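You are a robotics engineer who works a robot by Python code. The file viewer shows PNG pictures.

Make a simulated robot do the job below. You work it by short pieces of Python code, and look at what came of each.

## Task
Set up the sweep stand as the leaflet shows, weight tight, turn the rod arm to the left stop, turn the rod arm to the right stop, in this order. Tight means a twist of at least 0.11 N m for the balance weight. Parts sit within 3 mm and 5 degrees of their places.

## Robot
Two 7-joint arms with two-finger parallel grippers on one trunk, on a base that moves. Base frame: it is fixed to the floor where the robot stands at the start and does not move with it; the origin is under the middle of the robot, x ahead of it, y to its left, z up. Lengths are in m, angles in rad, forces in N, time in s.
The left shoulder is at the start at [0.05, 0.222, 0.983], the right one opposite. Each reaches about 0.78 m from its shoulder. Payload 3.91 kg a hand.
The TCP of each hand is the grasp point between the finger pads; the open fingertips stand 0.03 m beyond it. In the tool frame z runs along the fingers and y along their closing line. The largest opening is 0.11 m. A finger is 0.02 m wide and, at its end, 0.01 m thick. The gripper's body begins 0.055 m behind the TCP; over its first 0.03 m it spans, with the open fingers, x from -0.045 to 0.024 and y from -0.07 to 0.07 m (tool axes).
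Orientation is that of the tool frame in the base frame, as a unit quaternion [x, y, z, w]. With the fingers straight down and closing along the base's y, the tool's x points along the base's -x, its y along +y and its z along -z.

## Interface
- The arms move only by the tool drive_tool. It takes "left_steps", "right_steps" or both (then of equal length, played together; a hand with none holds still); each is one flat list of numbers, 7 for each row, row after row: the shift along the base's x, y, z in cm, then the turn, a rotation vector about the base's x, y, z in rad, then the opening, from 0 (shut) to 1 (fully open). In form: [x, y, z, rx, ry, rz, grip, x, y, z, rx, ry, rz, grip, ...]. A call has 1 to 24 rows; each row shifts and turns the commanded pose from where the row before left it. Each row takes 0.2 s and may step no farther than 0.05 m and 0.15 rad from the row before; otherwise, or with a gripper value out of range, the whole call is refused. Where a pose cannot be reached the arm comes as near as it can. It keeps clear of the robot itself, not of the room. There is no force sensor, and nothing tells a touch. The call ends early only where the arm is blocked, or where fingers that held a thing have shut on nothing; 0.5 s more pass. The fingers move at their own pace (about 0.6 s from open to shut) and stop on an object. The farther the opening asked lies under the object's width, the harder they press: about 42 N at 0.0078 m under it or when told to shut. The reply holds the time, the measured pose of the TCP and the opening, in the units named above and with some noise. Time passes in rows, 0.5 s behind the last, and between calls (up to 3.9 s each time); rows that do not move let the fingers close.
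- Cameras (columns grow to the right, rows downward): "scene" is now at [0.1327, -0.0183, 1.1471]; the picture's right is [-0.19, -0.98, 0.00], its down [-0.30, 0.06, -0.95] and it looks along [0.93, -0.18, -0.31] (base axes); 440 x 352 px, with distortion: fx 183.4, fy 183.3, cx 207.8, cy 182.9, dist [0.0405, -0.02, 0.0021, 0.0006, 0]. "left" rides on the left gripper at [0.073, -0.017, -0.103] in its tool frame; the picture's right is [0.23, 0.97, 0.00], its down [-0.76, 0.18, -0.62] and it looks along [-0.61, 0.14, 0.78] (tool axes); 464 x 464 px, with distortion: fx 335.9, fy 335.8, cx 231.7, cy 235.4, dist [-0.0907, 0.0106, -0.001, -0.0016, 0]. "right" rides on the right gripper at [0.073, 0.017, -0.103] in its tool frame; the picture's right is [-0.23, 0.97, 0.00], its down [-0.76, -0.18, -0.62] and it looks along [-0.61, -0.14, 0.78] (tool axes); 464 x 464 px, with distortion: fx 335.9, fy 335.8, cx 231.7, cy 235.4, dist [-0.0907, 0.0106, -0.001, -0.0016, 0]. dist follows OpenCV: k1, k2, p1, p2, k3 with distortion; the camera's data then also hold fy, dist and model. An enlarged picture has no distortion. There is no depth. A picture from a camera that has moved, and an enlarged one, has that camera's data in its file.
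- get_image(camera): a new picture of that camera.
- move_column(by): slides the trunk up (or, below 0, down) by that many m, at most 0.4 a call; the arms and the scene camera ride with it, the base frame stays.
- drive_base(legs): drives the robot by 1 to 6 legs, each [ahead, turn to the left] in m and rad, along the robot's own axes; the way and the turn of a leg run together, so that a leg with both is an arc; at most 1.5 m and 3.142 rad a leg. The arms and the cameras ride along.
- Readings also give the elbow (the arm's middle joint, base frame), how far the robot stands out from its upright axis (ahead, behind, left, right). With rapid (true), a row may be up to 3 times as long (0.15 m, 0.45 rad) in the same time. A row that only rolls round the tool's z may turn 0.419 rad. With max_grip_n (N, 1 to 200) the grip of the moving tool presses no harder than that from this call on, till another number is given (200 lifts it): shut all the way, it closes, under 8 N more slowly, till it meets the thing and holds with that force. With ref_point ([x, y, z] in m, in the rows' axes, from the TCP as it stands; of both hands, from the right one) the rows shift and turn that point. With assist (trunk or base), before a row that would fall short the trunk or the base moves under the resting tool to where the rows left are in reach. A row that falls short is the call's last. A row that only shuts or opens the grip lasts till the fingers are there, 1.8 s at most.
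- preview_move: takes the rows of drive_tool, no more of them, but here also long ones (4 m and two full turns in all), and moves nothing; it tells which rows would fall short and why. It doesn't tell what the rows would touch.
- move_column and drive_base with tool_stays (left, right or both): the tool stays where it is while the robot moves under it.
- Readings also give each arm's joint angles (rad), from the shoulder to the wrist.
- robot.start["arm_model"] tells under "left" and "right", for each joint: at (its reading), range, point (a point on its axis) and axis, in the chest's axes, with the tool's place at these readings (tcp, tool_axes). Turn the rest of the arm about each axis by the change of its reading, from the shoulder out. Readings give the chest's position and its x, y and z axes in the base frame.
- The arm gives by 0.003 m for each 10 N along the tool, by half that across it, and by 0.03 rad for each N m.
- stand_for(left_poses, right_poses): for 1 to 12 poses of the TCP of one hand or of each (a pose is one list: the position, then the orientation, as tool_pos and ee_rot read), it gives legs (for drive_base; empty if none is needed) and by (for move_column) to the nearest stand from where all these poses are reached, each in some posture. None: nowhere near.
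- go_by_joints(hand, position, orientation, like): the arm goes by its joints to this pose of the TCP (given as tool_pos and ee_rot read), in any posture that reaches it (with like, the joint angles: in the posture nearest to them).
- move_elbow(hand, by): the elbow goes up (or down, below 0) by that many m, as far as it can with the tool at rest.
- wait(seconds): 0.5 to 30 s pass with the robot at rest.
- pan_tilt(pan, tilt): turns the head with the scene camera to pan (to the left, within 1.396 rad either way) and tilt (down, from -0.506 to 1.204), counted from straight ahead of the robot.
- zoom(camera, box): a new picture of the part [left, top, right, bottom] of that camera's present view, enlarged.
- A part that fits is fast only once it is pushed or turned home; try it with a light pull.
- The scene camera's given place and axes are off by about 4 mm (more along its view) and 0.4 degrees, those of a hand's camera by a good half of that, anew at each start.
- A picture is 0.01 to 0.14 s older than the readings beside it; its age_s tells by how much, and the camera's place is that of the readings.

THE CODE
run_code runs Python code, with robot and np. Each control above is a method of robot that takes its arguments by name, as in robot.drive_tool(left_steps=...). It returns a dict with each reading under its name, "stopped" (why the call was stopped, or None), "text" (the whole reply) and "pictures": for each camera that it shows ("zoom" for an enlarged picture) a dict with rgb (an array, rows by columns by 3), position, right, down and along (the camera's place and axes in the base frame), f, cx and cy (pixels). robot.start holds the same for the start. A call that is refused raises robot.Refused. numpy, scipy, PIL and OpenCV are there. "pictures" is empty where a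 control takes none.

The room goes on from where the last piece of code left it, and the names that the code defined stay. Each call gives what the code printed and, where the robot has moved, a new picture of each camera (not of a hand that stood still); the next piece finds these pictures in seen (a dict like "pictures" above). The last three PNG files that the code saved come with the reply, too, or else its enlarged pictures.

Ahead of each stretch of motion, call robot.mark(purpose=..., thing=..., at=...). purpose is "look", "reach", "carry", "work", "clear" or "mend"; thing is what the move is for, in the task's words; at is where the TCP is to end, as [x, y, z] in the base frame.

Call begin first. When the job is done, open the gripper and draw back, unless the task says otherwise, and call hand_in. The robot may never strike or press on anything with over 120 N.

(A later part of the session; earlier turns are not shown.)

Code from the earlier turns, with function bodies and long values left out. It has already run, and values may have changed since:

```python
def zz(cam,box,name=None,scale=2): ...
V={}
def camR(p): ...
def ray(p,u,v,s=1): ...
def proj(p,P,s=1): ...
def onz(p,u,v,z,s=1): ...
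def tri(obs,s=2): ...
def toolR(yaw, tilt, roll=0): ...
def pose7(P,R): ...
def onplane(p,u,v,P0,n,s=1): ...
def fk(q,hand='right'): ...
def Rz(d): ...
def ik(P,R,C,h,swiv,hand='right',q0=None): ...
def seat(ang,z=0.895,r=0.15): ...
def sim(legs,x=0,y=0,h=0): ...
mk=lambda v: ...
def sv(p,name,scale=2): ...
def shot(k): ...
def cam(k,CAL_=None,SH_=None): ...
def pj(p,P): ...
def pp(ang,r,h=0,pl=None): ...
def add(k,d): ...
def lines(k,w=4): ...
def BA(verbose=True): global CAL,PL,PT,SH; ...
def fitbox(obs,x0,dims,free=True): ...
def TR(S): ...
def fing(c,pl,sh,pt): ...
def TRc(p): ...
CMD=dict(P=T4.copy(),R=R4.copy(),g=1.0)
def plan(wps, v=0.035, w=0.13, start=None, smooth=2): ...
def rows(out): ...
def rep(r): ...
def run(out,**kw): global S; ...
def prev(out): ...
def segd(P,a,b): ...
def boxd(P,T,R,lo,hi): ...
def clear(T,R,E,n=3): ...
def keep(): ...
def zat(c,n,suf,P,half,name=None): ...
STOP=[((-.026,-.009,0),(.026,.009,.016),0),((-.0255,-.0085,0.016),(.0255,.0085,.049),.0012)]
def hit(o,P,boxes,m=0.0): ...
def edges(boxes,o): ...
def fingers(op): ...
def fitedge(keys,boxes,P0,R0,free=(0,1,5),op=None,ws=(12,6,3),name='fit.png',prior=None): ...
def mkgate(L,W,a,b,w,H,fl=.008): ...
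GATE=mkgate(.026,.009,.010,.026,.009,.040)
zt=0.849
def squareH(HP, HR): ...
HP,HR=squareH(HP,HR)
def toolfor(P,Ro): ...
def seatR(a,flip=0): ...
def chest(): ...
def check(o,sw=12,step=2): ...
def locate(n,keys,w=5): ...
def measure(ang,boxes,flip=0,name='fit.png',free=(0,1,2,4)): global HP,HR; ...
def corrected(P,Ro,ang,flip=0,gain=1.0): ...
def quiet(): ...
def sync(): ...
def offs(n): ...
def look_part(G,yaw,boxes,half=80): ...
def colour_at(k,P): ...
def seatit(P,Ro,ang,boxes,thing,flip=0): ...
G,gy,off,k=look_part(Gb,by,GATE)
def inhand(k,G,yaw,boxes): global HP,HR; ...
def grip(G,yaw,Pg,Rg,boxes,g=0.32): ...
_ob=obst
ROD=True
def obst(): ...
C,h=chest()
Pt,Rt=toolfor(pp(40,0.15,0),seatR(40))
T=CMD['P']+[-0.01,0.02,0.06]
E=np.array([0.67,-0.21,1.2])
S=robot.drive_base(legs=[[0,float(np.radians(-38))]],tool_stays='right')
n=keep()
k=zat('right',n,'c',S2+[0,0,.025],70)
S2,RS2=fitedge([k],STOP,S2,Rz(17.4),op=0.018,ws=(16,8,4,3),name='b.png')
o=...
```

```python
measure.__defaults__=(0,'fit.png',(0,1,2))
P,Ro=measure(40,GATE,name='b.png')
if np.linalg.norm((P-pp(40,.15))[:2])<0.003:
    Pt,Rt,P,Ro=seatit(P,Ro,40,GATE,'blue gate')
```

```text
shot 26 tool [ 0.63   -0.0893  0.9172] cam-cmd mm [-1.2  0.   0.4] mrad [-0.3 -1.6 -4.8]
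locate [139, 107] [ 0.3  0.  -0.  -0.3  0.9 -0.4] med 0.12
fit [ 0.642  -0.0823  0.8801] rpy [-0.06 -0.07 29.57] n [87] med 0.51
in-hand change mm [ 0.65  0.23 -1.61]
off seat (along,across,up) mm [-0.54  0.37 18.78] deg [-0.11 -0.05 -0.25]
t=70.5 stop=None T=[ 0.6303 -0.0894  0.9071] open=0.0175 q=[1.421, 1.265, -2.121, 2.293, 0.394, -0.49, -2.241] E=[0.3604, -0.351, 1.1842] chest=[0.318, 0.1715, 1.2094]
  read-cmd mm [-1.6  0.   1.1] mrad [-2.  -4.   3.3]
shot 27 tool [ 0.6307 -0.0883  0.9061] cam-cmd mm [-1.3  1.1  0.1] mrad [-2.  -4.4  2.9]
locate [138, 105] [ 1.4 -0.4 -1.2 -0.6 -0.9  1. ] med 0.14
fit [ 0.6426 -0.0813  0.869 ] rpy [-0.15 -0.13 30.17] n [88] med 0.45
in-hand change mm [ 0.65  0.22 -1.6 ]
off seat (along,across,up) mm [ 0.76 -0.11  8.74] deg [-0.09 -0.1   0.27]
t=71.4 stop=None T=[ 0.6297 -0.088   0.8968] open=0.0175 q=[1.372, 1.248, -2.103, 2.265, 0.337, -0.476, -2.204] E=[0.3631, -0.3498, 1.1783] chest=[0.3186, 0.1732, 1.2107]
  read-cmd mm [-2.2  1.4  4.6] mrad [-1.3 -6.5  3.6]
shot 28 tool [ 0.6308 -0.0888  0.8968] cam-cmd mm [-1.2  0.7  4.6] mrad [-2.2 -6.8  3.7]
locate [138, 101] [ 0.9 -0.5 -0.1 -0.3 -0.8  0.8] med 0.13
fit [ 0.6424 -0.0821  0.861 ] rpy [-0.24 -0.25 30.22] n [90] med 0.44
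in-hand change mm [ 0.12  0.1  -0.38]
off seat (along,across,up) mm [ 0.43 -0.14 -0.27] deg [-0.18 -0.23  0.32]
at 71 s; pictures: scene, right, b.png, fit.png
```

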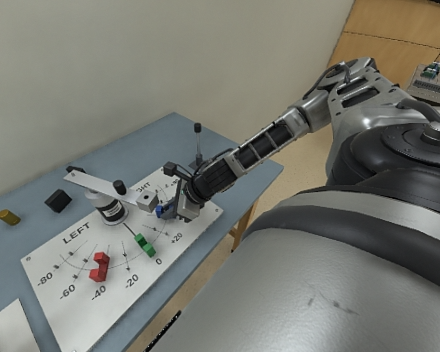

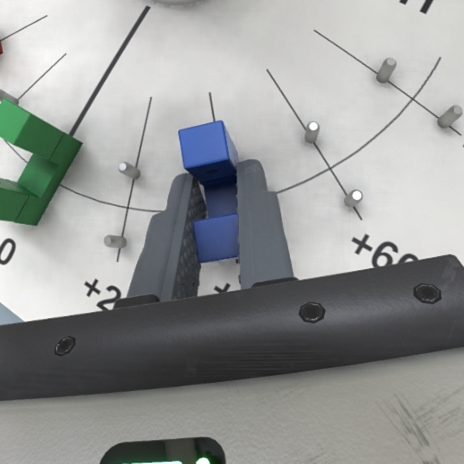

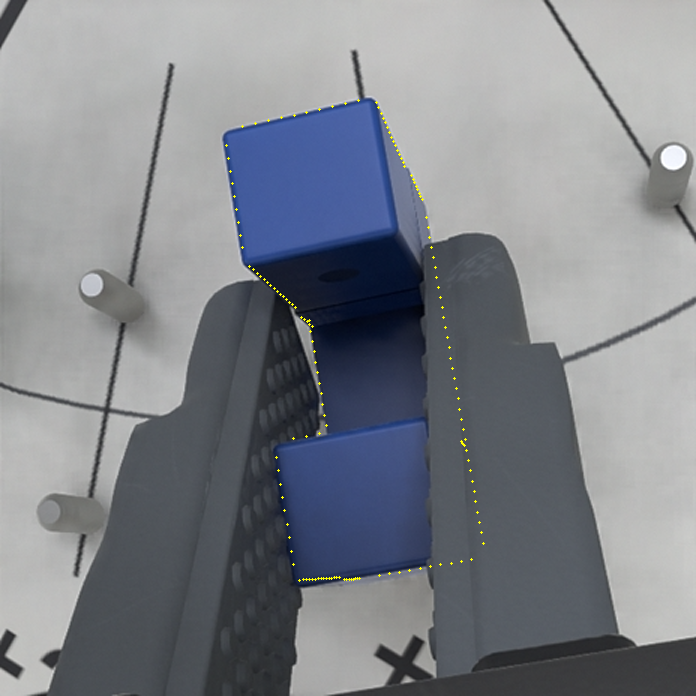

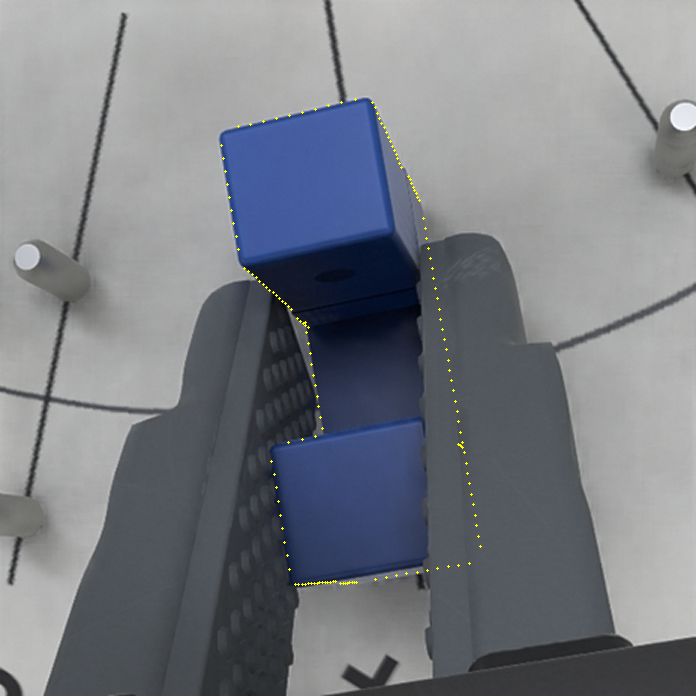

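```python
def mkstop(a,w,H,r): return [((-.026,-.009,0),(.026,.009,.015),0),((-a,-w,0.015),(a,w,H),r)]
for a in [(.026,.009,.05,.002),(.026,.009,.05,.0015),(.026,.009,.049,.002),(.026,.009,.051,.002)]:
    print(a,end=' ');fitedge(['r24c'],mkstop(*a),S2,Rz(17),free=(0,1,2,5),op=0.018,name=None)
STOP=mkstop(.026,.009,.05,.002)
S2=np.array([0.9995,-0.0482,zt]);y2=17.0;S1=np.array([0.9445,0.0488,zt]);y1=-74.3
C,h=chest()
for hh in (14,):
  for nm,P,R in [('s2',S2+[-.003,0,.04],toolR(y2,18)),('+80',pp(80,.153,.04),toolR(69.8,18)),('+80hi',pp(80,.153,.09),toolR(69.8,18)),('s1',S1+[0,0,.04],toolR(y1,8)),('-60',pp(-60,.15,.04),toolR(-70.2,8)),('-60hi',pp(-60,.15,.09),toolR(-70.2,8))]:
    for sw in (10,25):
        q,e,E,d=ik(P,R,C,hh,sw,q0=[1.4,1.2,-2.1,2.0,1.0,-1.0,-1.8]);print(nm,sw,np.round(q,2),round(e,4),round(d,3),E,clear(P,R,E,2))
```

```text
(0.026, 0.009, 0.05, 0.002) fit [ 0.9996 -0.0477  0.8488] rpy [ 0.    0.   17.37] n [126] med 0.07
(0.026, 0.009, 0.05, 0.0015) fit [ 0.9999 -0.0471  0.8477] rpy [ 0.    0.   17.43] n [126] med 0.13
(0.026, 0.009, 0.049, 0.002) fit [ 0.9995 -0.0478  0.85  ] rpy [ 0.    0.   17.44] n [126] med 0.21
(0.026, 0.009, 0.051, 0.002) fit [ 0.9997 -0.0475  0.8476] rpy [ 0.    0.   17.31] n [127] med 0.2
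s2 10 [ 1.35  0.76 -1.69  0.95  1.55 -0.95 -2.98] 0.0 0.539 [ 0.6832 -0.1621  1.1582] [(0.068, 'bar', 'body'), (0.073, 'bar', 'wrist')]
s2 25 [ 1.5   0.73 -2.03  0.95  1.79 -0.83 -3.  ] 0.0 0.539 [ 0.6913 -0.1536  1.186 ] [(0.068, 'bar', 'body'), (0.073, 'bar', 'wrist')]
+80 10 [ 0.5   1.73 -1.08  1.98 -1.4   0.76 -0.83] 0.0002 0.354 [ 0.487  -0.3195  1.2409] [(0.067, 'rod', 'wrist'), (0.07, 'bar', 'cam')]
+80 25 [ 0.44  1.73 -1.02  1.98 -1.39  0.75 -0.83] 0.0 0.354 [ 0.4887 -0.3188  1.2439] [(0.067, 'rod', 'wrist'), (0.07, 'bar', 'cam')]
+80hi 10 [ 0.93  1.79 -1.31  2.05 -1.38  0.95 -0.81] 0.0002 0.339 [ 0.4602 -0.3243  1.2417] [(0.068, 'block', 'body'), (0.075, 'bar', 'body')]
+80hi 25 [ 0.54  1.83 -0.99  2.05 -1.3   0.85 -0.84] 0.0 0.339 [ 0.4709 -0.3187  1.2678] [(0.068, 'block', 'body'), (0.075, 'bar', 'body')]
s1 10 [ 1.4   0.48 -1.76  0.91  1.48 -1.33 -1.13] 0.0 0.544 [ 0.7103 -0.0828  1.1613] [(0.028, 'bar', 'body'), (0.052, 'bar', 'fore')]
s1 25 [ 1.52  0.45 -2.05  0.91  1.72 -1.21 -1.13] 0.0 0.544 [ 0.7152 -0.073   1.188 ] [(0.028, 'bar', 'body'), (0.061, 'bar', 'fore')]
-60 10 [ 1.5   0.59 -1.9   1.92  1.33 -1.38 -0.29] 0.0 0.368 [ 0.7059 -0.1144  1.185 ] [(0.044, 'bar', 'cam'), (0.06, 'knob', 'cam')]
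-60 25 [ 1.72  0.5  -2.17  1.92  1.47 -1.17 -0.25] 0.0 0.368 [ 0.7119 -0.0892  1.2387] [(0.044, 'bar', 'cam'), (0.06, 'knob', 'cam')]
-60hi 10 [ 1.6   0.62 -1.85  1.98  1.45 -1.45 -0.29] 0.0 0.355 [ 0.705  -0.1211  1.2132] [(0.07, 'leaf', 'wrist'), (0.071, 'bar', 'cam')]
-60hi 25 [ 1.84  0.53 -2.13  1.98  1.58 -1.23 -0.28] 0.0 0.355 [ 0.7049 -0.0993  1.2702] [(0.07, 'leaf', 'wrist'), (0.071, 'bar', 'cam')]
at 71 s; pictures: none, as the robot has not moved
```

```python
S2=np.array([0.9995,-0.0480,zt]);y2=17.4
Rg=toolR(y2,18);Pg=S2+Rz(y2)@[-0.004,0,0.04]
P0=Pt+[0,0,-0.0005]
o=plan([(P0,Rt,0)],smooth=0)+[(P0,Rt,0.36)]
rad=(pp(40,1)-pp(40,0))
o+=plan([(Pt+0.012*rad+[0,0,0.045],Rt,0.36)],v=0.025,start=o[-1],smooth=0)[1:]
robot.mark(purpose='clear',thing='blue gate',at=[float(x) for x in o[-1][0]])
run(o)
robot.mark(purpose='reach',thing='right stop',at=[float(x) for x in Pg])
o=plan([([0.635,-0.145,0.95],toolR(27,43),0.36),([0.70,-0.175,0.96],toolR(22,42),0.38),([0.87,-0.165,0.98],toolR(18,40),0.38)],v=0.044,smooth=1)
print(min(clear(p[0],p[1],p[0]+[-0.3,-0.15,0.25],1) for p in o))
run(o)
S=robot.drive_base(legs=[[0,float(np.radians(27))]],tool_stays='right');rep(S);sync()
def jpath(P,R,q1):
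    C,h=chest();q0=np.array(S['right_joint angles'])
    for s in np.linspace(0,1,9):
        p,r,J=fk(q0+(q1-q0)*s);print(round(s,2),Rz(h)@p+C,clear(Rz(h)@p+C,Rz(h)@r,Rz(h)@J[3]+C,2))
C,h=chest();Pp=Pg+[-0.005,-0.002,0.075]
q1=ik(Pp,Rg,C,h,20,q0=[1.5,0.8,-1.9,1.1,-1.5,1.0,0.1])[0];print(q1);jpath(Pp,Rg,q1)
```

```text
t=72.8 stop=None T=[ 0.6209 -0.0949  0.9414] open=0.0396 q=[1.58, 1.368, -2.166, 2.391, 0.623, -0.527, -2.429] E=[0.33, -0.3511, 1.2027] chest=[0.3195, 0.1725, 1.2097]
  read-cmd mm [-0.6  0.5 -0.8] mrad [-0.7  1.   2.1]
[(0.028, 'block', 'body')]
t=75.0 stop=None T=[ 0.8703 -0.1641  0.9798] open=0.0422 q=[1.679, 0.756, -2.028, 1.429, 1.597, -0.511, -2.971] E=[0.4999, -0.2911, 1.227] chest=[0.3192, 0.1724, 1.2098]
  read-cmd mm [ 0.3  0.9 -0.2] mrad [4.4 2.2 1.8]
t=79.7 stop=None T=[ 0.8702 -0.1654  0.9796] open=0.0422 q=[1.841, 1.62, -2.115, 1.852, 1.285, -0.627, -2.847] E=[0.5007, -0.3183, 1.2004] chest=[0.3197, 0.1727, 1.2097]
  read-cmd mm [ 0.2 -0.4 -0.4] mrad [-0.6 -2.4 -0.4]
[ 1.6752  0.833  -2.0118  1.1183 -1.4077  0.9696  0.2081]
0.0 [ 0.8708 -0.1657  0.9795] [(0.093, 'bar', 'body'), (0.103, 'rod', 'fore')]
0.12 [ 0.9319 -0.1664  1.0165] [(0.102, 'bar', 'body'), (0.111, 'rod', 'fore')]
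0.25 [ 0.974  -0.1405  1.0535] [(0.107, 'bar', 'body'), (0.121, 'rod', 'fore')]
0.38 [ 0.9952 -0.0969  1.0757] [(0.106, 'bar', 'body'), (0.133, 'rod', 'fore')]
0.5 [ 0.9989 -0.0503  1.0749] [(0.097, 'bar', 'body'), (0.125, 'bar', 'fing')]
0.62 [ 0.9924 -0.016   1.052 ] [(0.082, 'bar', 'body'), (0.108, 'bar', 'fing')]
0.75 [ 0.9845 -0.0044  1.0163] [(0.068, 'bar', 'body'), (0.092, 'bar', 'fing')]
0.88 [ 0.9829 -0.0181  0.9821] [(0.063, 'bar', 'body'), (0.088, 'bar', 'fing')]
1.0 [ 0.9907 -0.0512  0.964 ] [(0.076, 'bar', 'body'), (0.102, 'bar', 'fing')]
at 80 s; pictures: scene, right, left
```

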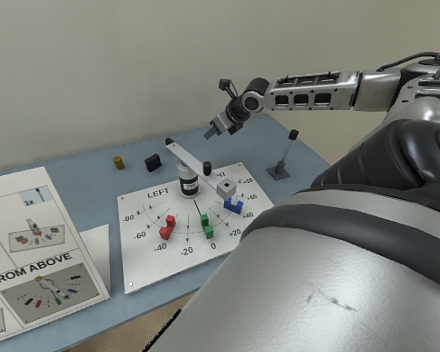

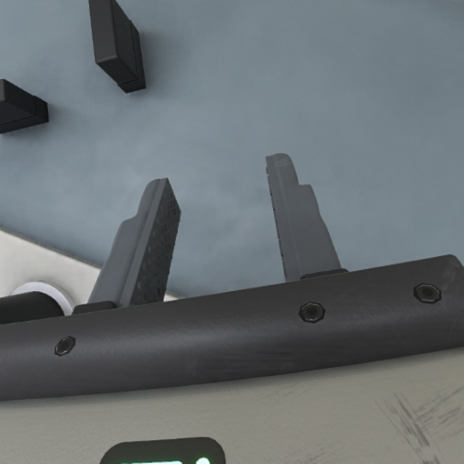

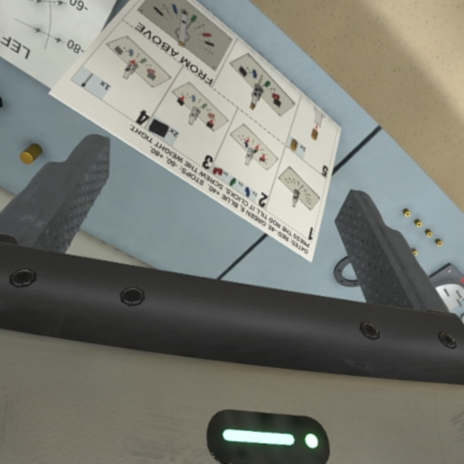

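```python
def gbj(P,R,q):
    global S
    S=robot.go_by_joints(hand='right',position=[float(x) for x in P],orientation=pose7(P,R)[3:],like=[float(x) for x in q])
    CMD.update(P=np.array(P).copy(),R=R.copy());rep(S)
    if S['stopped']: raise RuntimeError(S['text'])
Pp=Pg+[-0.003,-0.001,0.062]
gbj(Pp,Rg,q1)
G,gy,off,k=look_part(S2,y2,STOP);c=colour_at(k,G+[0,0,.05]);print(c)
```

```text
t=83.6 stop=None T=[ 0.9926 -0.0508  0.9509] open=0.0422 q=[1.618, 0.82, -1.965, 1.08, -1.422, 0.96, 0.192] E=[0.6819, -0.1764, 1.2122] chest=[0.3194, 0.1725, 1.2097]
  read-cmd mm [-0.1 -0.6 -0.1] mrad [ 4.8 -0.1  0. ]
shot 29 tool [ 0.9921 -0.0497  0.9514] cam-cmd mm [-0.6  0.5  0.4] mrad [ 3.6  2.8 -1.9]
fit [ 0.9975 -0.0476  0.849 ] rpy [ 0.    0.   17.77] n [103] med 0.68
[39.0612 39.3265 41.0612]
at 84 s; pictures: scene, right, b.png
```

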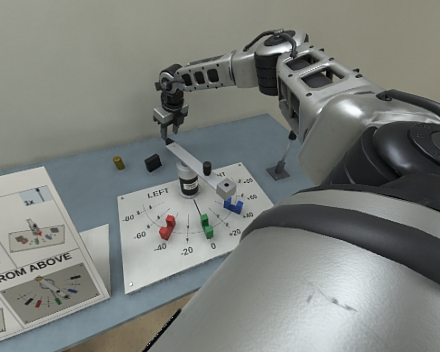

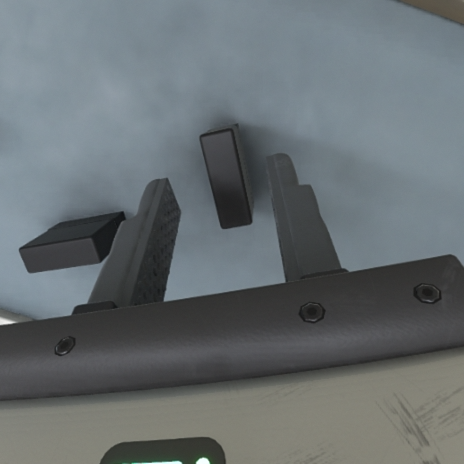

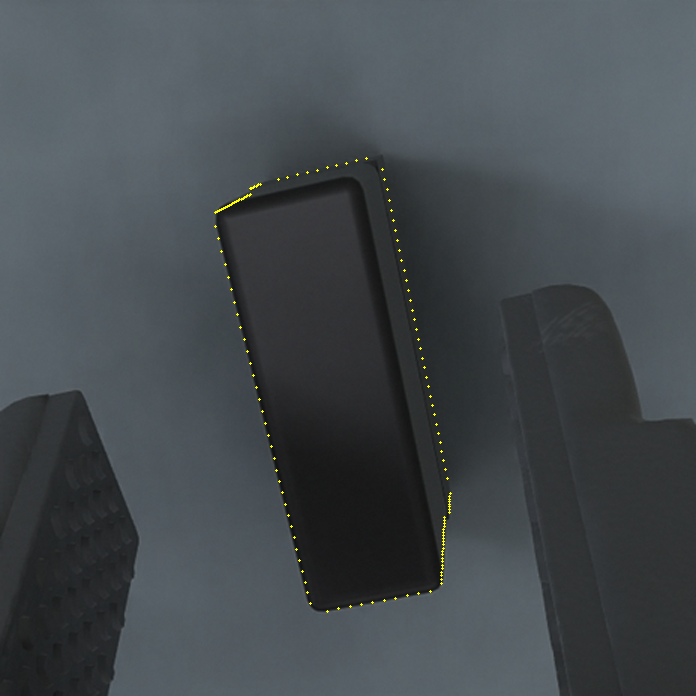

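```python
STOPT=[((-.026,-.009,0.0479),(.026,.009,.0481),0)]
_edges=edges
def edges(boxes,o):
    if boxes is STOPT:
        out=[[t,s*.009,.048,1,0,0,0,s,0] for s in(-1,1) for t in np.arange(-.022,.0221,.002)]+[[s*.026,t,.048,0,1,0,s,0,0] for s in(-1,1) for t in np.arange(-.006,.0061,.001)]
        return np.array(out)
    return _edges(boxes,o)
G,RG=fitedge([k],STOPT,G,Rz(gy),free=(0,1,5),op=0.042,name='b.png');gy=np.degrees(np.arctan2(RG[1,0],RG[0,0]))
grip(G,gy,G+Rz(gy)@[-0.004,0,0.04]-0.6*off,toolR(gy,18),STOPT)
```

```text
fit [ 0.9976 -0.0477  0.849 ] rpy [ 0.    0.   17.26] n [71] med 0.3
t=85.3 stop=None T=[ 0.994  -0.0495  0.8895] open=0.0173 q=[1.475, 0.757, -1.957, 0.972, -1.421, 0.845, 0.161] E=[0.6899, -0.1597, 1.1805] chest=[0.3195, 0.1726, 1.2097]
  read-cmd mm [-0.1 -0.3  0.7] mrad [ 1.5 -4.6  1.8]
[(0.064, 'bar', 'body'), (0.072, 'bar', 'wrist'), (0.077, 'bar', 'neck')]
shot 30 tool [ 0.9946 -0.0484  0.8885] cam-cmd mm [ 0.4  0.8 -0.3] mrad [ 0.1 -4.7  0.9]
fit [ 0.9979 -0.0474  0.8486] rpy [-0.08  0.   17.31] n [32] med 0.12
HP [-0.0092 -0.      0.039 ]
at 85 s; pictures: scene, right, b.png, fit.png
```

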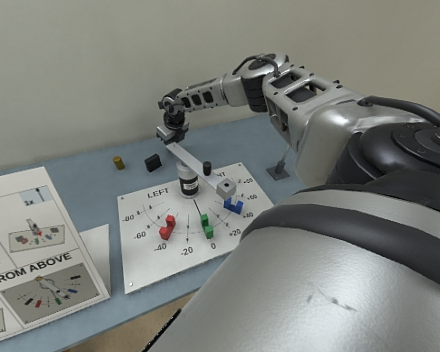

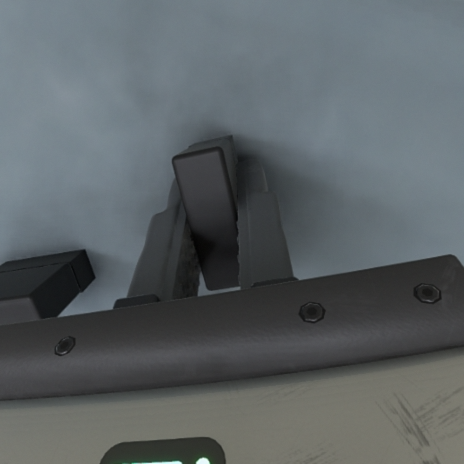

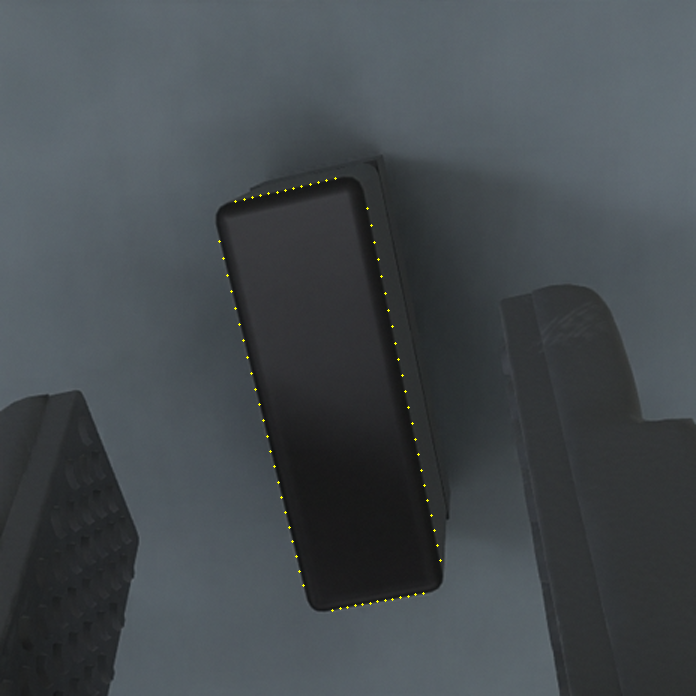

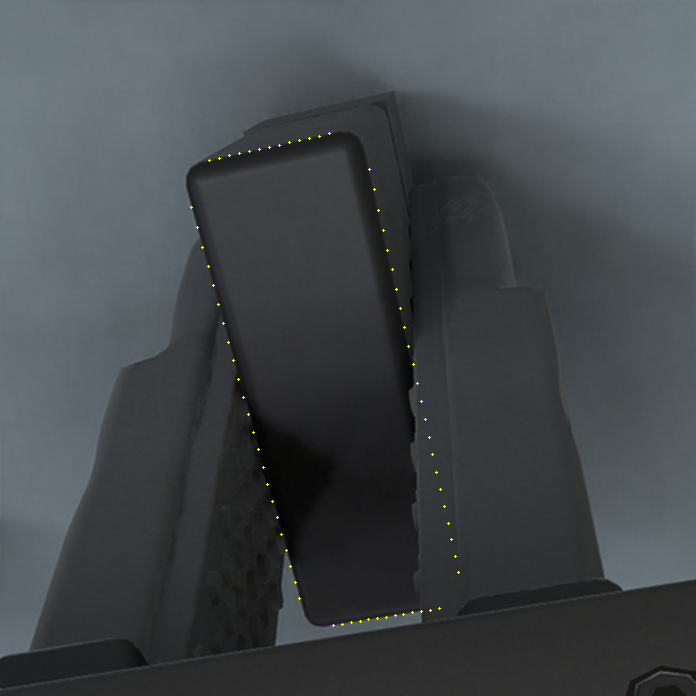

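```python
Pt,Rt=toolfor(pp(80,0.15,0),seatR(80));print(Pt)
o=plan([(CMD['P']+[-0.003,-0.002,0.028],None,0),([0.93,-0.115,0.935],toolR(32,18),0),([0.83,-0.15,0.935],toolR(52,18),0),(Pt+[0.025,-0.003,0.025],toolR(67,18),0),(Pt+[0,0,0.020],Rt,0,0.026)],v=0.042,smooth=1)
check(o,step=2,sw=20);prev(o)
m=min(clear(p[0],p[1],p[0]+[-0.25,-0.15,0.3],1) for p in o);print(m)
if m[0][0]>0.03:
    robot.mark(purpose='carry',thing='right stop',at=[float(x) for x in Pt])
    run(o);print(clear(*TR(S),np.array(S['right_elbow'])))
    measure.__defaults__=(0,'fit.png',(0,1))
    P,Ro=measure(80,STOPT)
```

```text
[ 0.7199 -0.1522  0.9012]
0 [ 0.9941 -0.0492  0.8888] [ 1.46  0.77 -1.92  0.98 -1.45  0.86  0.17] 0.0 0.536 [(0.065, 'bar', 'body'), (0.072, 'bar', 'wrist')]
2 [ 0.9708 -0.0725  0.9228] [ 1.58  0.91 -1.99  1.18 -1.43  0.89  0.11] 0.0 0.509 [(0.049, 'bar', 'body'), (0.083, 'bar', 'neck')]
4 [ 0.9268 -0.1126  0.9335] [ 1.69  1.12 -2.08  1.37 -1.4   0.88 -0.11] 0.0 0.478 [(0.058, 'bar', 'body'), (0.088, 'bar', 'fing')]
6 [ 0.8633 -0.1383  0.935 ] [ 1.91  1.32 -2.3   1.6  -1.37  0.87 -0.38] 0.0 0.437 [(0.066, 'bar', 'body'), (0.097, 'bar', 'fing')]
8 [ 0.8016 -0.1517  0.9321] [ 2.22  1.54 -2.57  1.78 -1.44  0.96 -0.58] 0.0 0.399 [(0.076, 'bar', 'body'), (0.091, 'knob', 'body')]
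10 [ 0.7457 -0.154   0.9257] [ 0.77  1.7  -1.2   1.94 -1.4   0.9  -0.77] 0.0 0.364 [(0.078, 'bar', 'body'), (0.081, 'block', 'body')]
11 [ 0.7199 -0.1522  0.9212] [ 0.99  1.75 -1.46  2.02 -1.43  0.88 -0.82] 0.0 0.346 [(0.071, 'block', 'body'), (0.076, 'bar', 'body')]
11 rows: every row is in reach
[(0.049, 'bar', 'body')]
t=88.0 stop=None T=[ 0.7219 -0.1527  0.9215] open=0.0174 q=[1.59, 1.766, -1.965, 2.012, -1.501, 1.0, -0.805] E=[0.4561, -0.3295, 1.2004] chest=[0.3181, 0.1724, 1.2088]
  read-cmd mm [ 2.  -0.5  0.3] mrad [0.1 0.  1.8]
[(0.073, 'block', 'body'), (0.077, 'bar', 'body'), (0.078, 'rod', 'wrist')]
shot 31 tool [ 0.7195 -0.1523  0.9215] cam-cmd mm [-0.4 -0.1  0.3] mrad [-0.9 -0.8 -0.7]
locate [58, 54] [ 2.3  0.  -0.4  1.6 -1.6 -3.6] med 0.14
fit [ 0.7207 -0.1491  0.8816] rpy [-0.06  0.03 69.81] n [32] med 0.43
in-hand change mm [-0.06  0.01  0.  ]
off seat (along,across,up) mm [-0.32 -1.78 20.52] deg [ 0.07 -0.1   0.11]
at 88 s; pictures: scene, right, fit.png
```

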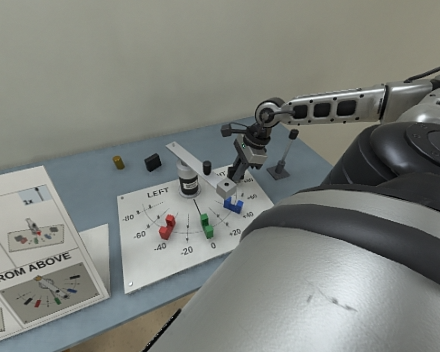

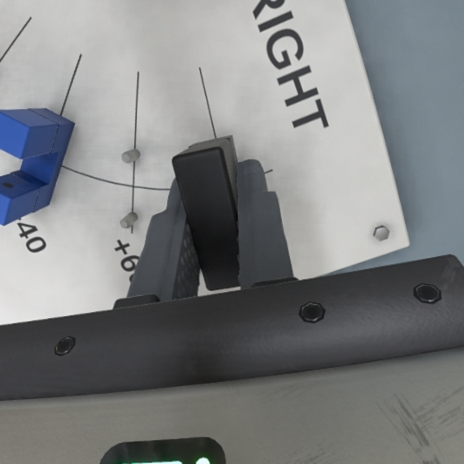

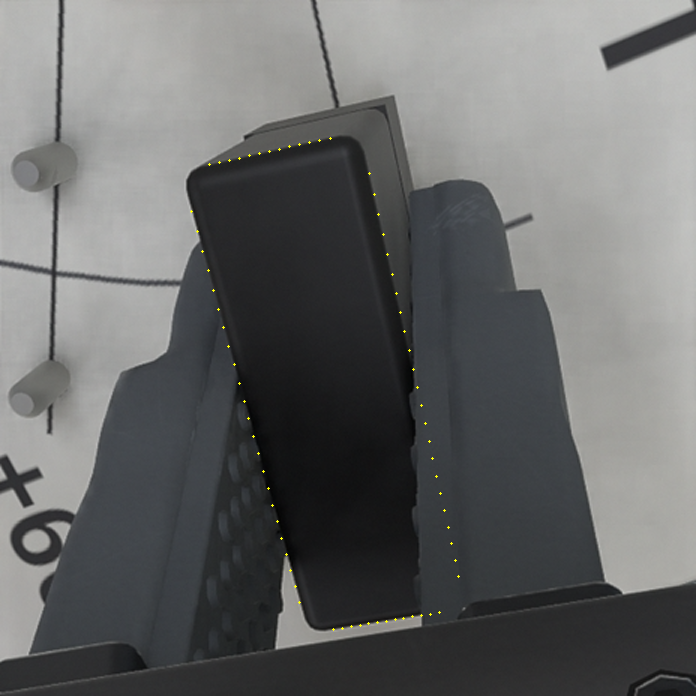

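```python
Pt,Rt,P,Ro=seatit(P,Ro,80,STOPT,'right stop')
```

```text
t=89.0 stop=None T=[ 0.7175 -0.1513  0.9097] open=0.0174 q=[1.567, 1.752, -1.99, 2.005, -1.517, 0.951, -0.799] E=[0.4566, -0.3245, 1.1998] chest=[0.3183, 0.1723, 1.2088]
  read-cmd mm [-0.8 -0.1  1.1] mrad [-0.2 -0.7  2.8]
shot 32 tool [ 0.7192 -0.1515  0.9086] cam-cmd mm [ 0.9 -0.3 -0. ] mrad [-1.3 -0.6 -0.6]
locate [57, 46] [ 1.3  0.7 -0.2  3.1 -2.7 -3.1] med 0.13
fit [ 0.7204 -0.1484  0.8687] rpy [-0.1   0.12 69.75] n [32] med 0.43
in-hand change mm [-0.06  0.01  0.  ]
off seat (along,across,up) mm [-0.02 -0.01  7.76] deg [ 0.06 -0.11 -0.01]
t=89.9 stop=None T=[ 0.7188 -0.1523  0.9001] open=0.0174 q=[1.55, 1.737, -2.005, 1.988, -1.515, 0.916, -0.808] E=[0.4646, -0.3267, 1.202] chest=[0.3165, 0.1729, 1.2089]
  read-cmd mm [ 0.5 -1.1  4.2] mrad [ 2.3 -3.8  0.8]
shot 33 tool [ 0.7181 -0.1522  0.901 ] cam-cmd mm [-0.2 -1.   5.1] mrad [-1.1 -2.5  0.4]
locate [54, 43] [ 2.2 -0.2 -0.3  4.4 -5.4 -2.5] med 0.1
fit [ 0.7194 -0.1491  0.8611] rpy [-0.2   0.07 69.81] n [32] med 0.41
in-hand change mm [-0.06  0.01  0.  ]
off seat (along,across,up) mm [-0.07  0.06 -0.24] deg [ 0.08 -0.25 -0.04]
at 90 s; pictures: scene, right, fit.png
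```

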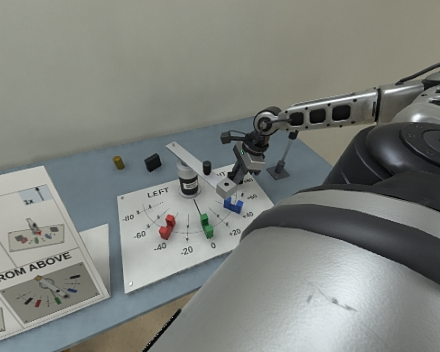

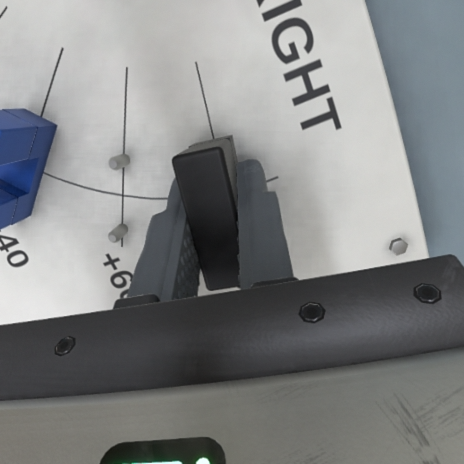

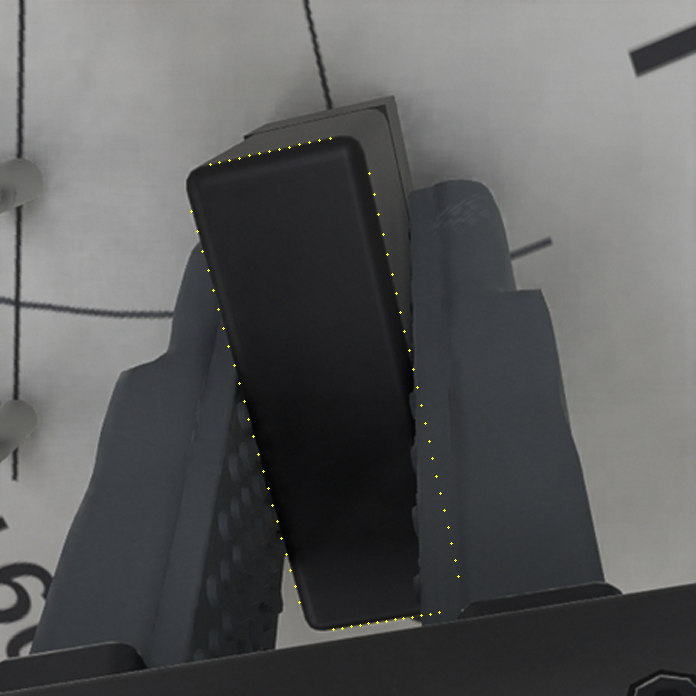

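```python
def release(Pt,Rt,thing,g=0.36,up=0.055):
    P0=Pt+[0,0,-0.0005]
    o=plan([(P0,Rt,0)],smooth=0)+[(P0,Rt,g)]
    o+=plan([(Pt+[0,0,up],Rt,g)],v=0.028,start=o[-1],smooth=0)[1:]
    robot.mark(purpose='clear',thing=thing,at=[float(x) for x in o[-1][0]]);run(o)
release(Pt,Rt,'right stop')
y1=105.7;Rg=toolR(y1,8);Pg=S1+Rz(y1)@[-0.002,0,0.04]
o=plan([([0.76,-0.15,0.975],toolR(74,17),0.38),([0.88,-0.125,0.98],toolR(88,13),0.38),([0.965,-0.05,0.975],toolR(99,10),0.38),(Pg+[0.006,-0.02,0.063],Rg,0.38),(Pg+[0,0,0.055],Rg,0.38)],v=0.044,smooth=1)
check(o,step=2,sw=20);prev(o)
m=min(clear(p[0],p[1],p[0]+[-0.25,-0.15,0.3],1) for p in o);print(m)
if m[0][0]>0.015:
    robot.mark(purpose='reach',thing='left stop',at=[float(x) for x in Pg])
    run(o);print(clear(*TR(S),np.array(S['right_elbow'])))
    G,gy,off,k=look_part(S1,y1,STOPT)
```

```text
t=91.5 stop=None T=[ 0.7197 -0.1514  0.9555] open=0.0398 q=[1.592, 1.806, -1.848, 2.059, -1.471, 1.11, -0.78] E=[0.4444, -0.3268, 1.2013] chest=[0.3192, 0.1729, 1.2075]
  read-cmd mm [ 1.4 -0.2 -0.4] mrad [-0.5 -3.3  0.7]
0 [ 0.7183 -0.1512  0.9559] [ 0.82  1.82 -1.2   2.06 -1.34  0.93 -0.81] 0.0 0.335 [(0.068, 'block', 'body'), (0.075, 'bar', 'body')]
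2 [ 0.7648 -0.1481  0.973 ] [ 0.16  1.76 -0.49  1.9  -1.24  1.01 -0.9 ] 0.0 0.373 [(0.088, 'bar', 'body'), (0.088, 'knob', 'body')]
4 [ 0.84   -0.1333  0.9783] [ 2.17  1.27 -2.48  1.58 -1.17  1.12 -1.1 ] 0.0 0.441 [(0.095, 'bar', 'body'), (0.097, 'bar', 'fing')]
6 [ 0.9083 -0.1     0.9783] [ 1.81  1.02 -2.11  1.23 -1.13  1.23 -1.27] 0.0 0.501 [(0.083, 'bar', 'body'), (0.083, 'bar', 'fing')]
8 [ 0.9562 -0.0466  0.9725] [ 1.66  0.75 -1.99  0.91 -1.12  1.31 -1.42] 0.0 0.544 [(0.058, 'bar', 'body'), (0.075, 'bar', 'fing')]
10 [0.9513 0.0223 0.9529] [ 1.62  0.62 -1.97  0.93 -1.17  1.27 -1.37] 0.0 0.541 [(0.029, 'bar', 'body'), (0.058, 'bar', 'fing')]
11 [0.945  0.0469 0.944 ] [ 1.61  0.59 -1.96  0.96 -1.18  1.25 -1.31] 0.0 0.538 [(0.028, 'bar', 'body'), (0.058, 'bar', 'fing')]
11 rows: every row is in reach
[(0.028, 'bar', 'body')]
t=94.1 stop=None T=[0.9458 0.046  0.9442] open=0.0425 q=[1.539, 0.599, -1.829, 0.941, -1.29, 1.3, -1.302] E=[0.7081, -0.1152, 1.1965] chest=[0.3184, 0.1732, 1.2106]
  read-cmd mm [ 0.8 -0.9  0.2] mrad [-3.   3.3 -0.8]
[(0.029, 'bar', 'body'), (0.059, 'bar', 'fing'), (0.079, 'bar', 'neck')]
shot 34 tool [0.9457 0.0463 0.9448] cam-cmd mm [ 0.6 -0.6  0.8] mrad [-2.4  3.6 -2.7]
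fit [0.9438 0.0486 0.849 ] rpy [  0.     0.   105.79] n [72] med 0.31
at 94 s; pictures: scene, right, b.png
```

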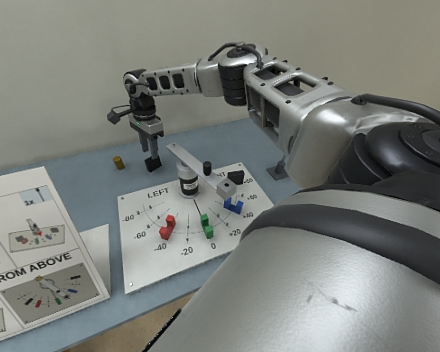

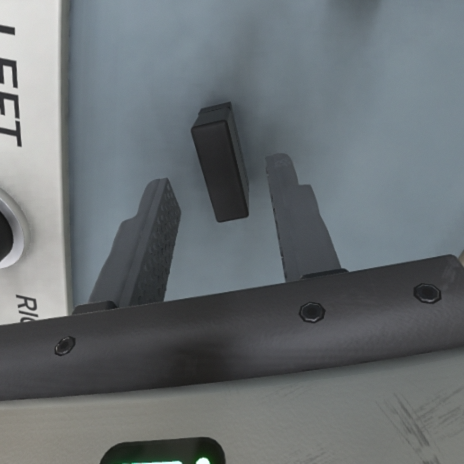

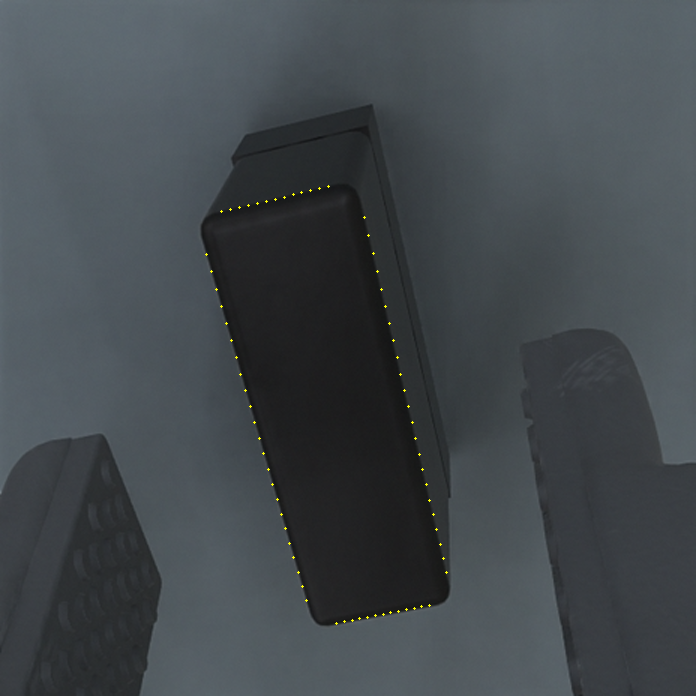

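```python
grip(G,gy,G+Rz(gy)@[-0.003,0,0.041]-0.6*off,toolR(gy,10),STOPT)
Pt,Rt=toolfor(pp(-60,0.15,0),seatR(-60,180));print(Pt)
o=plan([(CMD['P']+[0.002,0.006,0.028],None,0),([0.925,0.105,0.935],None,0),([0.85,0.135,0.935],toolR(108,10),0),(Pt+[0.028,0.006,0.025],Rt,0),(Pt+[0,0,0.020],Rt,0,0.03)],v=0.042,smooth=1)
check(o,step=1,sw=12);prev(o)
```

```text
t=95.8 stop=None T=[0.9448 0.0464 0.8897] open=0.0176 q=[1.436, 0.557, -1.855, 0.838, -1.234, 1.199, -1.388] E=[0.7087, -0.1021, 1.169] chest=[0.3184, 0.173, 1.2109]
  read-cmd mm [0.5 0.3 0.2] mrad [-3.6  4.3 -4.7]
[(0.028, 'bar', 'body'), (0.058, 'bar', 'fore'), (0.06, 'bar', 'neck')]
shot 35 tool [0.9441 0.0457 0.8888] cam-cmd mm [-0.1 -0.4 -0.7] mrad [-2.6  3.7 -3.5]
fit [0.943  0.049  0.8485] rpy [  0.24   0.   105.6 ] n [31] med 0.09
HP [-0.0035  0.      0.0403]
[0.723  0.1297 0.9016]
0 [0.9443 0.0461 0.8895] [ 1.4   0.57 -1.77  0.84 -1.31  1.22 -1.38] 0.0 0.551 [(0.027, 'bar', 'body'), (0.056, 'bar', 'fore')]
1 [0.9431 0.0572 0.9127] [ 1.45  0.57 -1.78  0.9  -1.3   1.25 -1.33] 0.0 0.545 [(0.029, 'bar', 'body'), (0.065, 'bar', 'fing')]
2 [0.9356 0.0785 0.9263] [ 1.49  0.56 -1.8   0.96 -1.3   1.25 -1.25] 0.0 0.538 [(0.028, 'bar', 'body'), (0.064, 'bar', 'fing')]
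3 [0.9183 0.1021 0.9328] [ 1.51  0.56 -1.81  1.07 -1.32  1.24 -1.15] 0.0 0.524 [(0.033, 'bar', 'body'), (0.067, 'bar', 'fing')]
4 [0.8875 0.12   0.935 ] [ 1.54  0.6  -1.82  1.25 -1.36  1.21 -1.02] 0.0 0.498 [(0.044, 'bar', 'body'), (0.07, 'bar', 'neck')]
5 [0.8511 0.1313 0.9343] [ 1.55  0.65 -1.84  1.43 -1.4   1.18 -0.9 ] 0.0 0.468 [(0.06, 'bar', 'body'), (0.067, 'bar', 'neck')]
6 [0.817  0.1352 0.9322] [ 1.56  0.69 -1.86  1.6  -1.46  1.15 -0.78] 0.0 0.438 [(0.066, 'leaf', 'cam'), (0.068, 'bar', 'body')]
7 [0.784  0.1355 0.9294] [ 1.57  0.73 -1.88  1.74 -1.51  1.13 -0.68] 0.0 0.408 [(0.051, 'leaf', 'cam'), (0.073, 'bar', 'body')]
8 [0.7523 0.1341 0.926 ] [ 1.57  0.76 -1.91  1.87 -1.57  1.11 -0.59] 0.0 0.38 [(0.045, 'leaf', 'cam'), (0.075, 'bar', 'neck')]
9 [0.723  0.1297 0.9216] [ 1.57  0.79 -1.93  1.99 -1.63  1.09 -0.49] 0.0 0.354 [(0.052, 'leaf', 'cam'), (0.066, 'knob', 'fore')]
9 rows: every row is in reach
at 96 s; pictures: scene, right, fit.png
```

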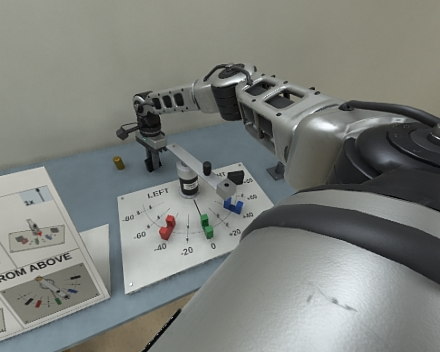

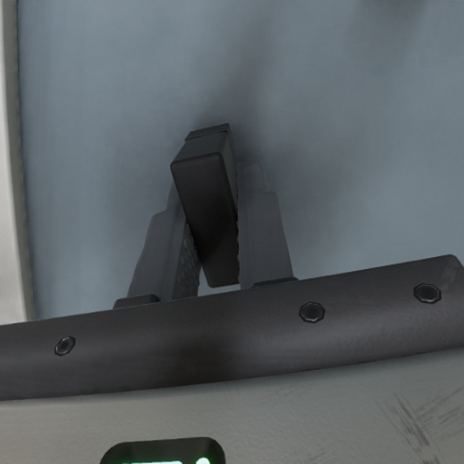

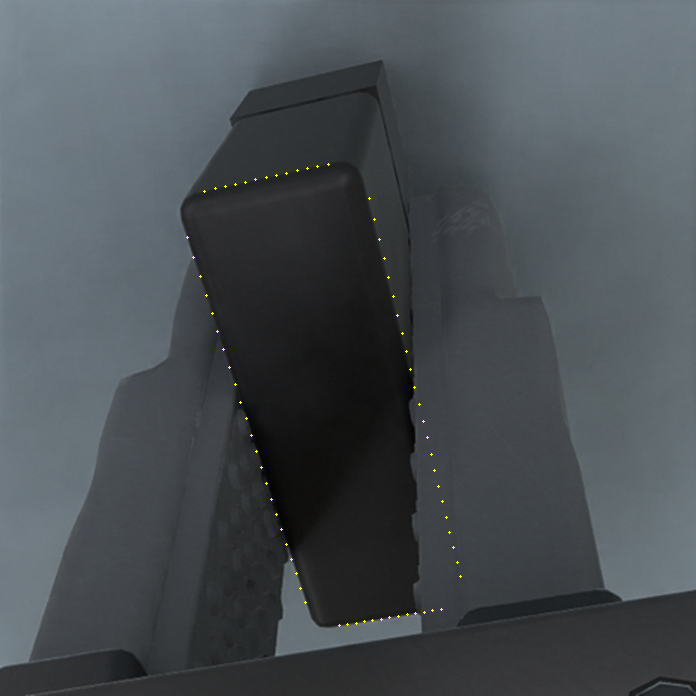

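```python
o=plan([(CMD['P']+[0.002,0.006,0.028],None,0),([0.928,0.105,0.935],None,0),([0.85,0.135,0.935],toolR(108,10),0),(Pt+[0.028,0.006,0.025],Rt,0),(Pt+[0,0,0.020],Rt,0,0.016)],v=0.042,smooth=1)
robot.mark(purpose='carry',thing='left stop',at=[float(x) for x in Pt])
run(o);print(clear(*TR(S),np.array(S['right_elbow'])))
P,Ro=measure(-60,STOPT,180)
```

```text
t=98.2 stop=None T=[0.7231 0.1299 0.9216] open=0.0176 q=[1.634, 0.775, -2.004, 1.984, -1.604, 1.044, -0.487] E=[0.6881, -0.1627, 1.2163] chest=[0.3183, 0.1729, 1.2104]
  read-cmd mm [0.1 0.2 0. ] mrad [-0.8  1.3 -1.1]
[(0.051, 'leaf', 'cam'), (0.071, 'knob', 'fore'), (0.075, 'bar', 'neck')]
shot 36 tool [0.7241 0.1302 0.9205] cam-cmd mm [ 1.1  0.5 -1.1] mrad [-2.5 -0.6 -0.4]
locate [55, 51] [-0.1  0.1 -0.4 -0.3 -1.3 -2.3] med 0.08
fit [0.7229 0.1334 0.8802] rpy [  0.02   0.15 109.83] n [31] med 0.18
in-hand change mm [0.02 0.05 0.  ]
off seat (along,across,up) mm [ 0.22 -0.75 19.39] deg [0.15 0.13 0.06]
at 98 s; pictures: scene, right, fit.png
```

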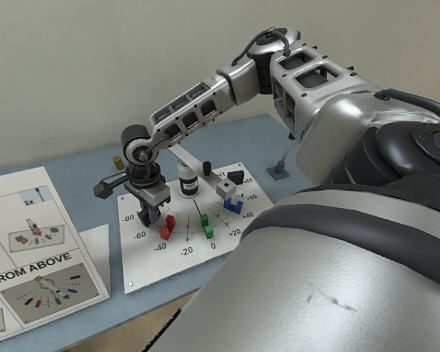

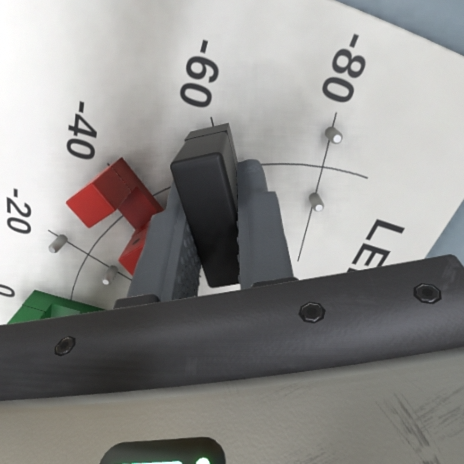

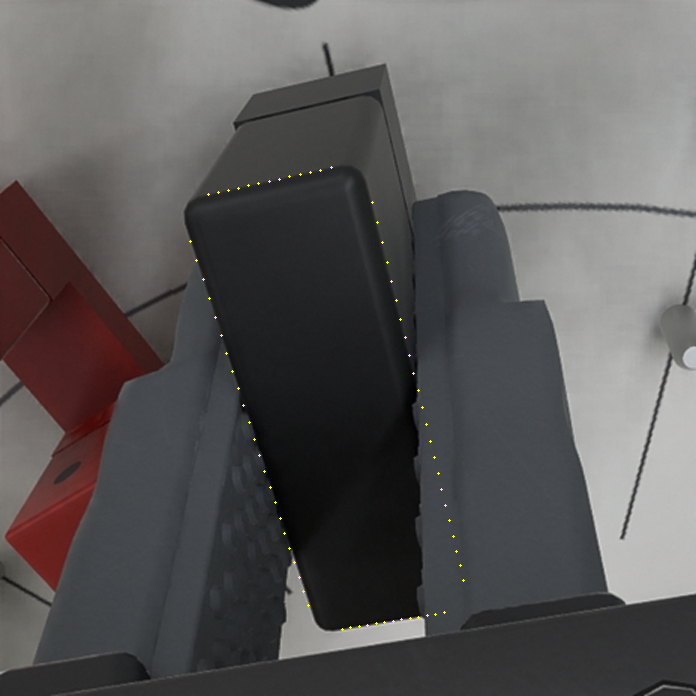

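```python
Pt,Rt,P,Ro=seatit(P,Ro,-60,STOPT,'left stop',180)
```

```text
t=99.4 stop=None T=[0.7234 0.1288 0.9111] open=0.0176 q=[1.609, 0.771, -2.012, 1.972, -1.623, 1.026, -0.487] E=[0.6856, -0.1638, 1.2095] chest=[0.3184, 0.173, 1.2104]
  read-cmd mm [ 1.1 -0.4  0.9] mrad [-2.5  2.2  1.1]
shot 37 tool [0.7242 0.1293 0.9109] cam-cmd mm [1.8 0.1 0.7] mrad [-2.1  1.2  1.7]
locate [52, 46] [-0.4 -0.2  0.2 -0.1 -2.3 -2. ] med 0.09
fit [0.7229 0.1325 0.8706] rpy [  0.02   0.01 109.92] n [31] med 0.13
in-hand change mm [ 0.01  0.05 -0.  ]
off seat (along,across,up) mm [-0.53 -0.06  9.04] deg [ 0.18 -0.02  0.1 ]
t=100.3 stop=None T=[0.7211 0.1295 0.9014] open=0.0176 q=[1.587, 0.763, -2.018, 1.958, -1.646, 1.011, -0.485] E=[0.6885, -0.1613, 1.2028] chest=[0.3184, 0.1728, 1.2098]
  read-cmd mm [-1.2  0.3  5.3] mrad [-2.6  2.3 -0.5]
shot 38 tool [0.7221 0.1277 0.9012] cam-cmd mm [-0.2 -1.4  5. ] mrad [-1.8 -0.6  0.4]
locate [48, 49] [ 1.1 -0.9 -1.   0.2 -0.3 -2.4] med 0.08
fit [0.7209 0.131  0.8608] rpy [ -0.09   0.03 109.84] n [31] med 0.15
in-hand change mm [0.02 0.05 0.  ]
off seat (along,across,up) mm [-0.47  0.21 -0.02] deg [-0.01 -0.01  0.1 ]
at 100 s; pictures: scene, right, fit.png
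```

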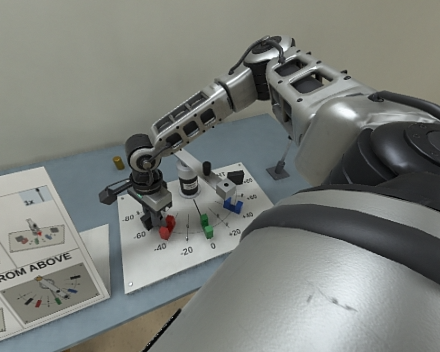

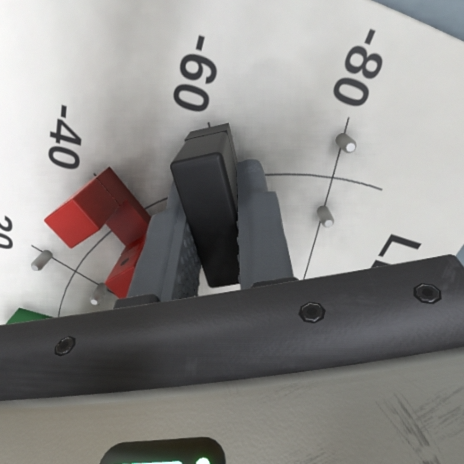

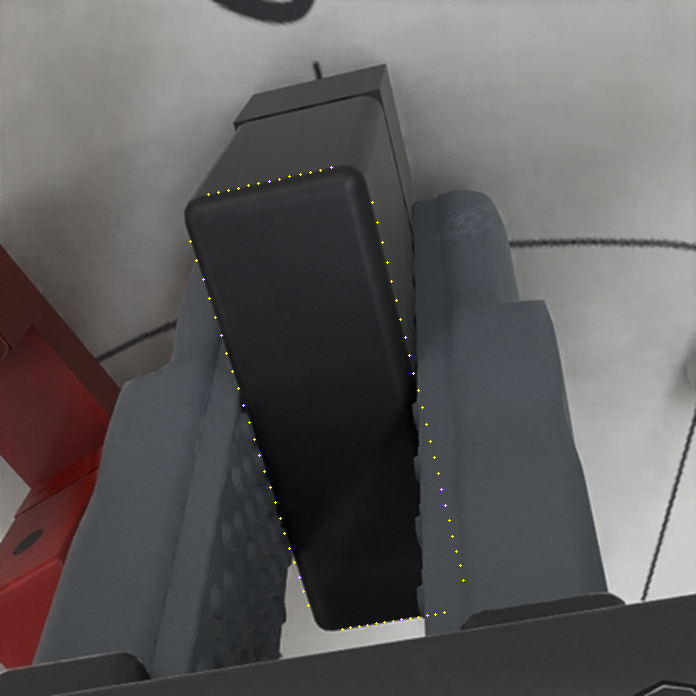

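```python
P0=Pt+[0,0,-0.0005]
o=plan([(P0,Rt,0)],smooth=0)+[(P0,Rt,0.27)]
o+=plan([(Pt+[0,0,0.05],Rt,0.27,0.025),([0.735,0.11,1.03],toolR(100,6),0.35),([0.76,0.06,1.11],toolR(88,0),0.42)],v=0.04,start=o[-1],smooth=0)[1:]
print(min(clear(p[0],p[1],np.array([0.69,-0.17,1.2]),1) for p in o))
robot.mark(purpose='clear',thing='left stop',at=[float(x) for x in o[-1][0]]);run(o)
robot.mark(purpose='reach',thing='rod',at=[0.686,-0.318,1.031])
S=robot.drive_base(legs=[[0,float(np.radians(-26))]]);rep(S);sync()
S=robot.pan_tilt(pan=-0.42,tilt=0.75);rep(S);print(chest())
n=keep()
k1=zat('right',n,'a',[0.625,-0.034,1.019],70,'a.png')
k2=zat('scene',n,'a',[0.686,-0.318,0.96],38,'b.png')
```

```text
[(0.049, 'knob', 'fore')]
t=103.1 stop=None T=[0.7604 0.0608 1.1119] open=0.0463 q=[2.063, 0.92, -1.868, 1.95, -1.257, 1.559, -0.302] E=[0.6469, -0.2062, 1.2955] chest=[0.3181, 0.1726, 1.2111]
  read-cmd mm [0.4 0.8 1.9] mrad [ 1.5  4.2 -1.9]
t=105.1 stop=None T=[ 0.6694 -0.1181  1.1106] open=0.0463 q=[2.061, 0.916, -1.866, 1.948, -1.258, 1.559, -0.302] E=[0.4529, -0.3095, 1.298] chest=[0.318, 0.1723, 1.2112]
  read-cmd mm [ -90.6 -178.1    0.6] mrad [   4.4    4.2 -446.5]
t=106.3 stop=None T=[ 0.6694 -0.118   1.1106] open=0.0463 q=[2.061, 0.916, -1.866, 1.948, -1.258, 1.559, -0.302] E=[0.4529, -0.3095, 1.298] chest=[0.3181, 0.1725, 1.2112]
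  read-cmd mm [ 0.5  0.2 -0.5] mrad [ 1.2 -3.3 -0.5]
(array([0.3181, 0.1725, 1.2112]), np.float64(-11.273975135253478))
shot 39 tool [ 0.6683 -0.1182  1.1116] cam-cmd mm [-0.6  0.   0.5] mrad [-2.3  0.6  0.4]
at 106 s; pictures: scene, right, left, a.png, b.png
```

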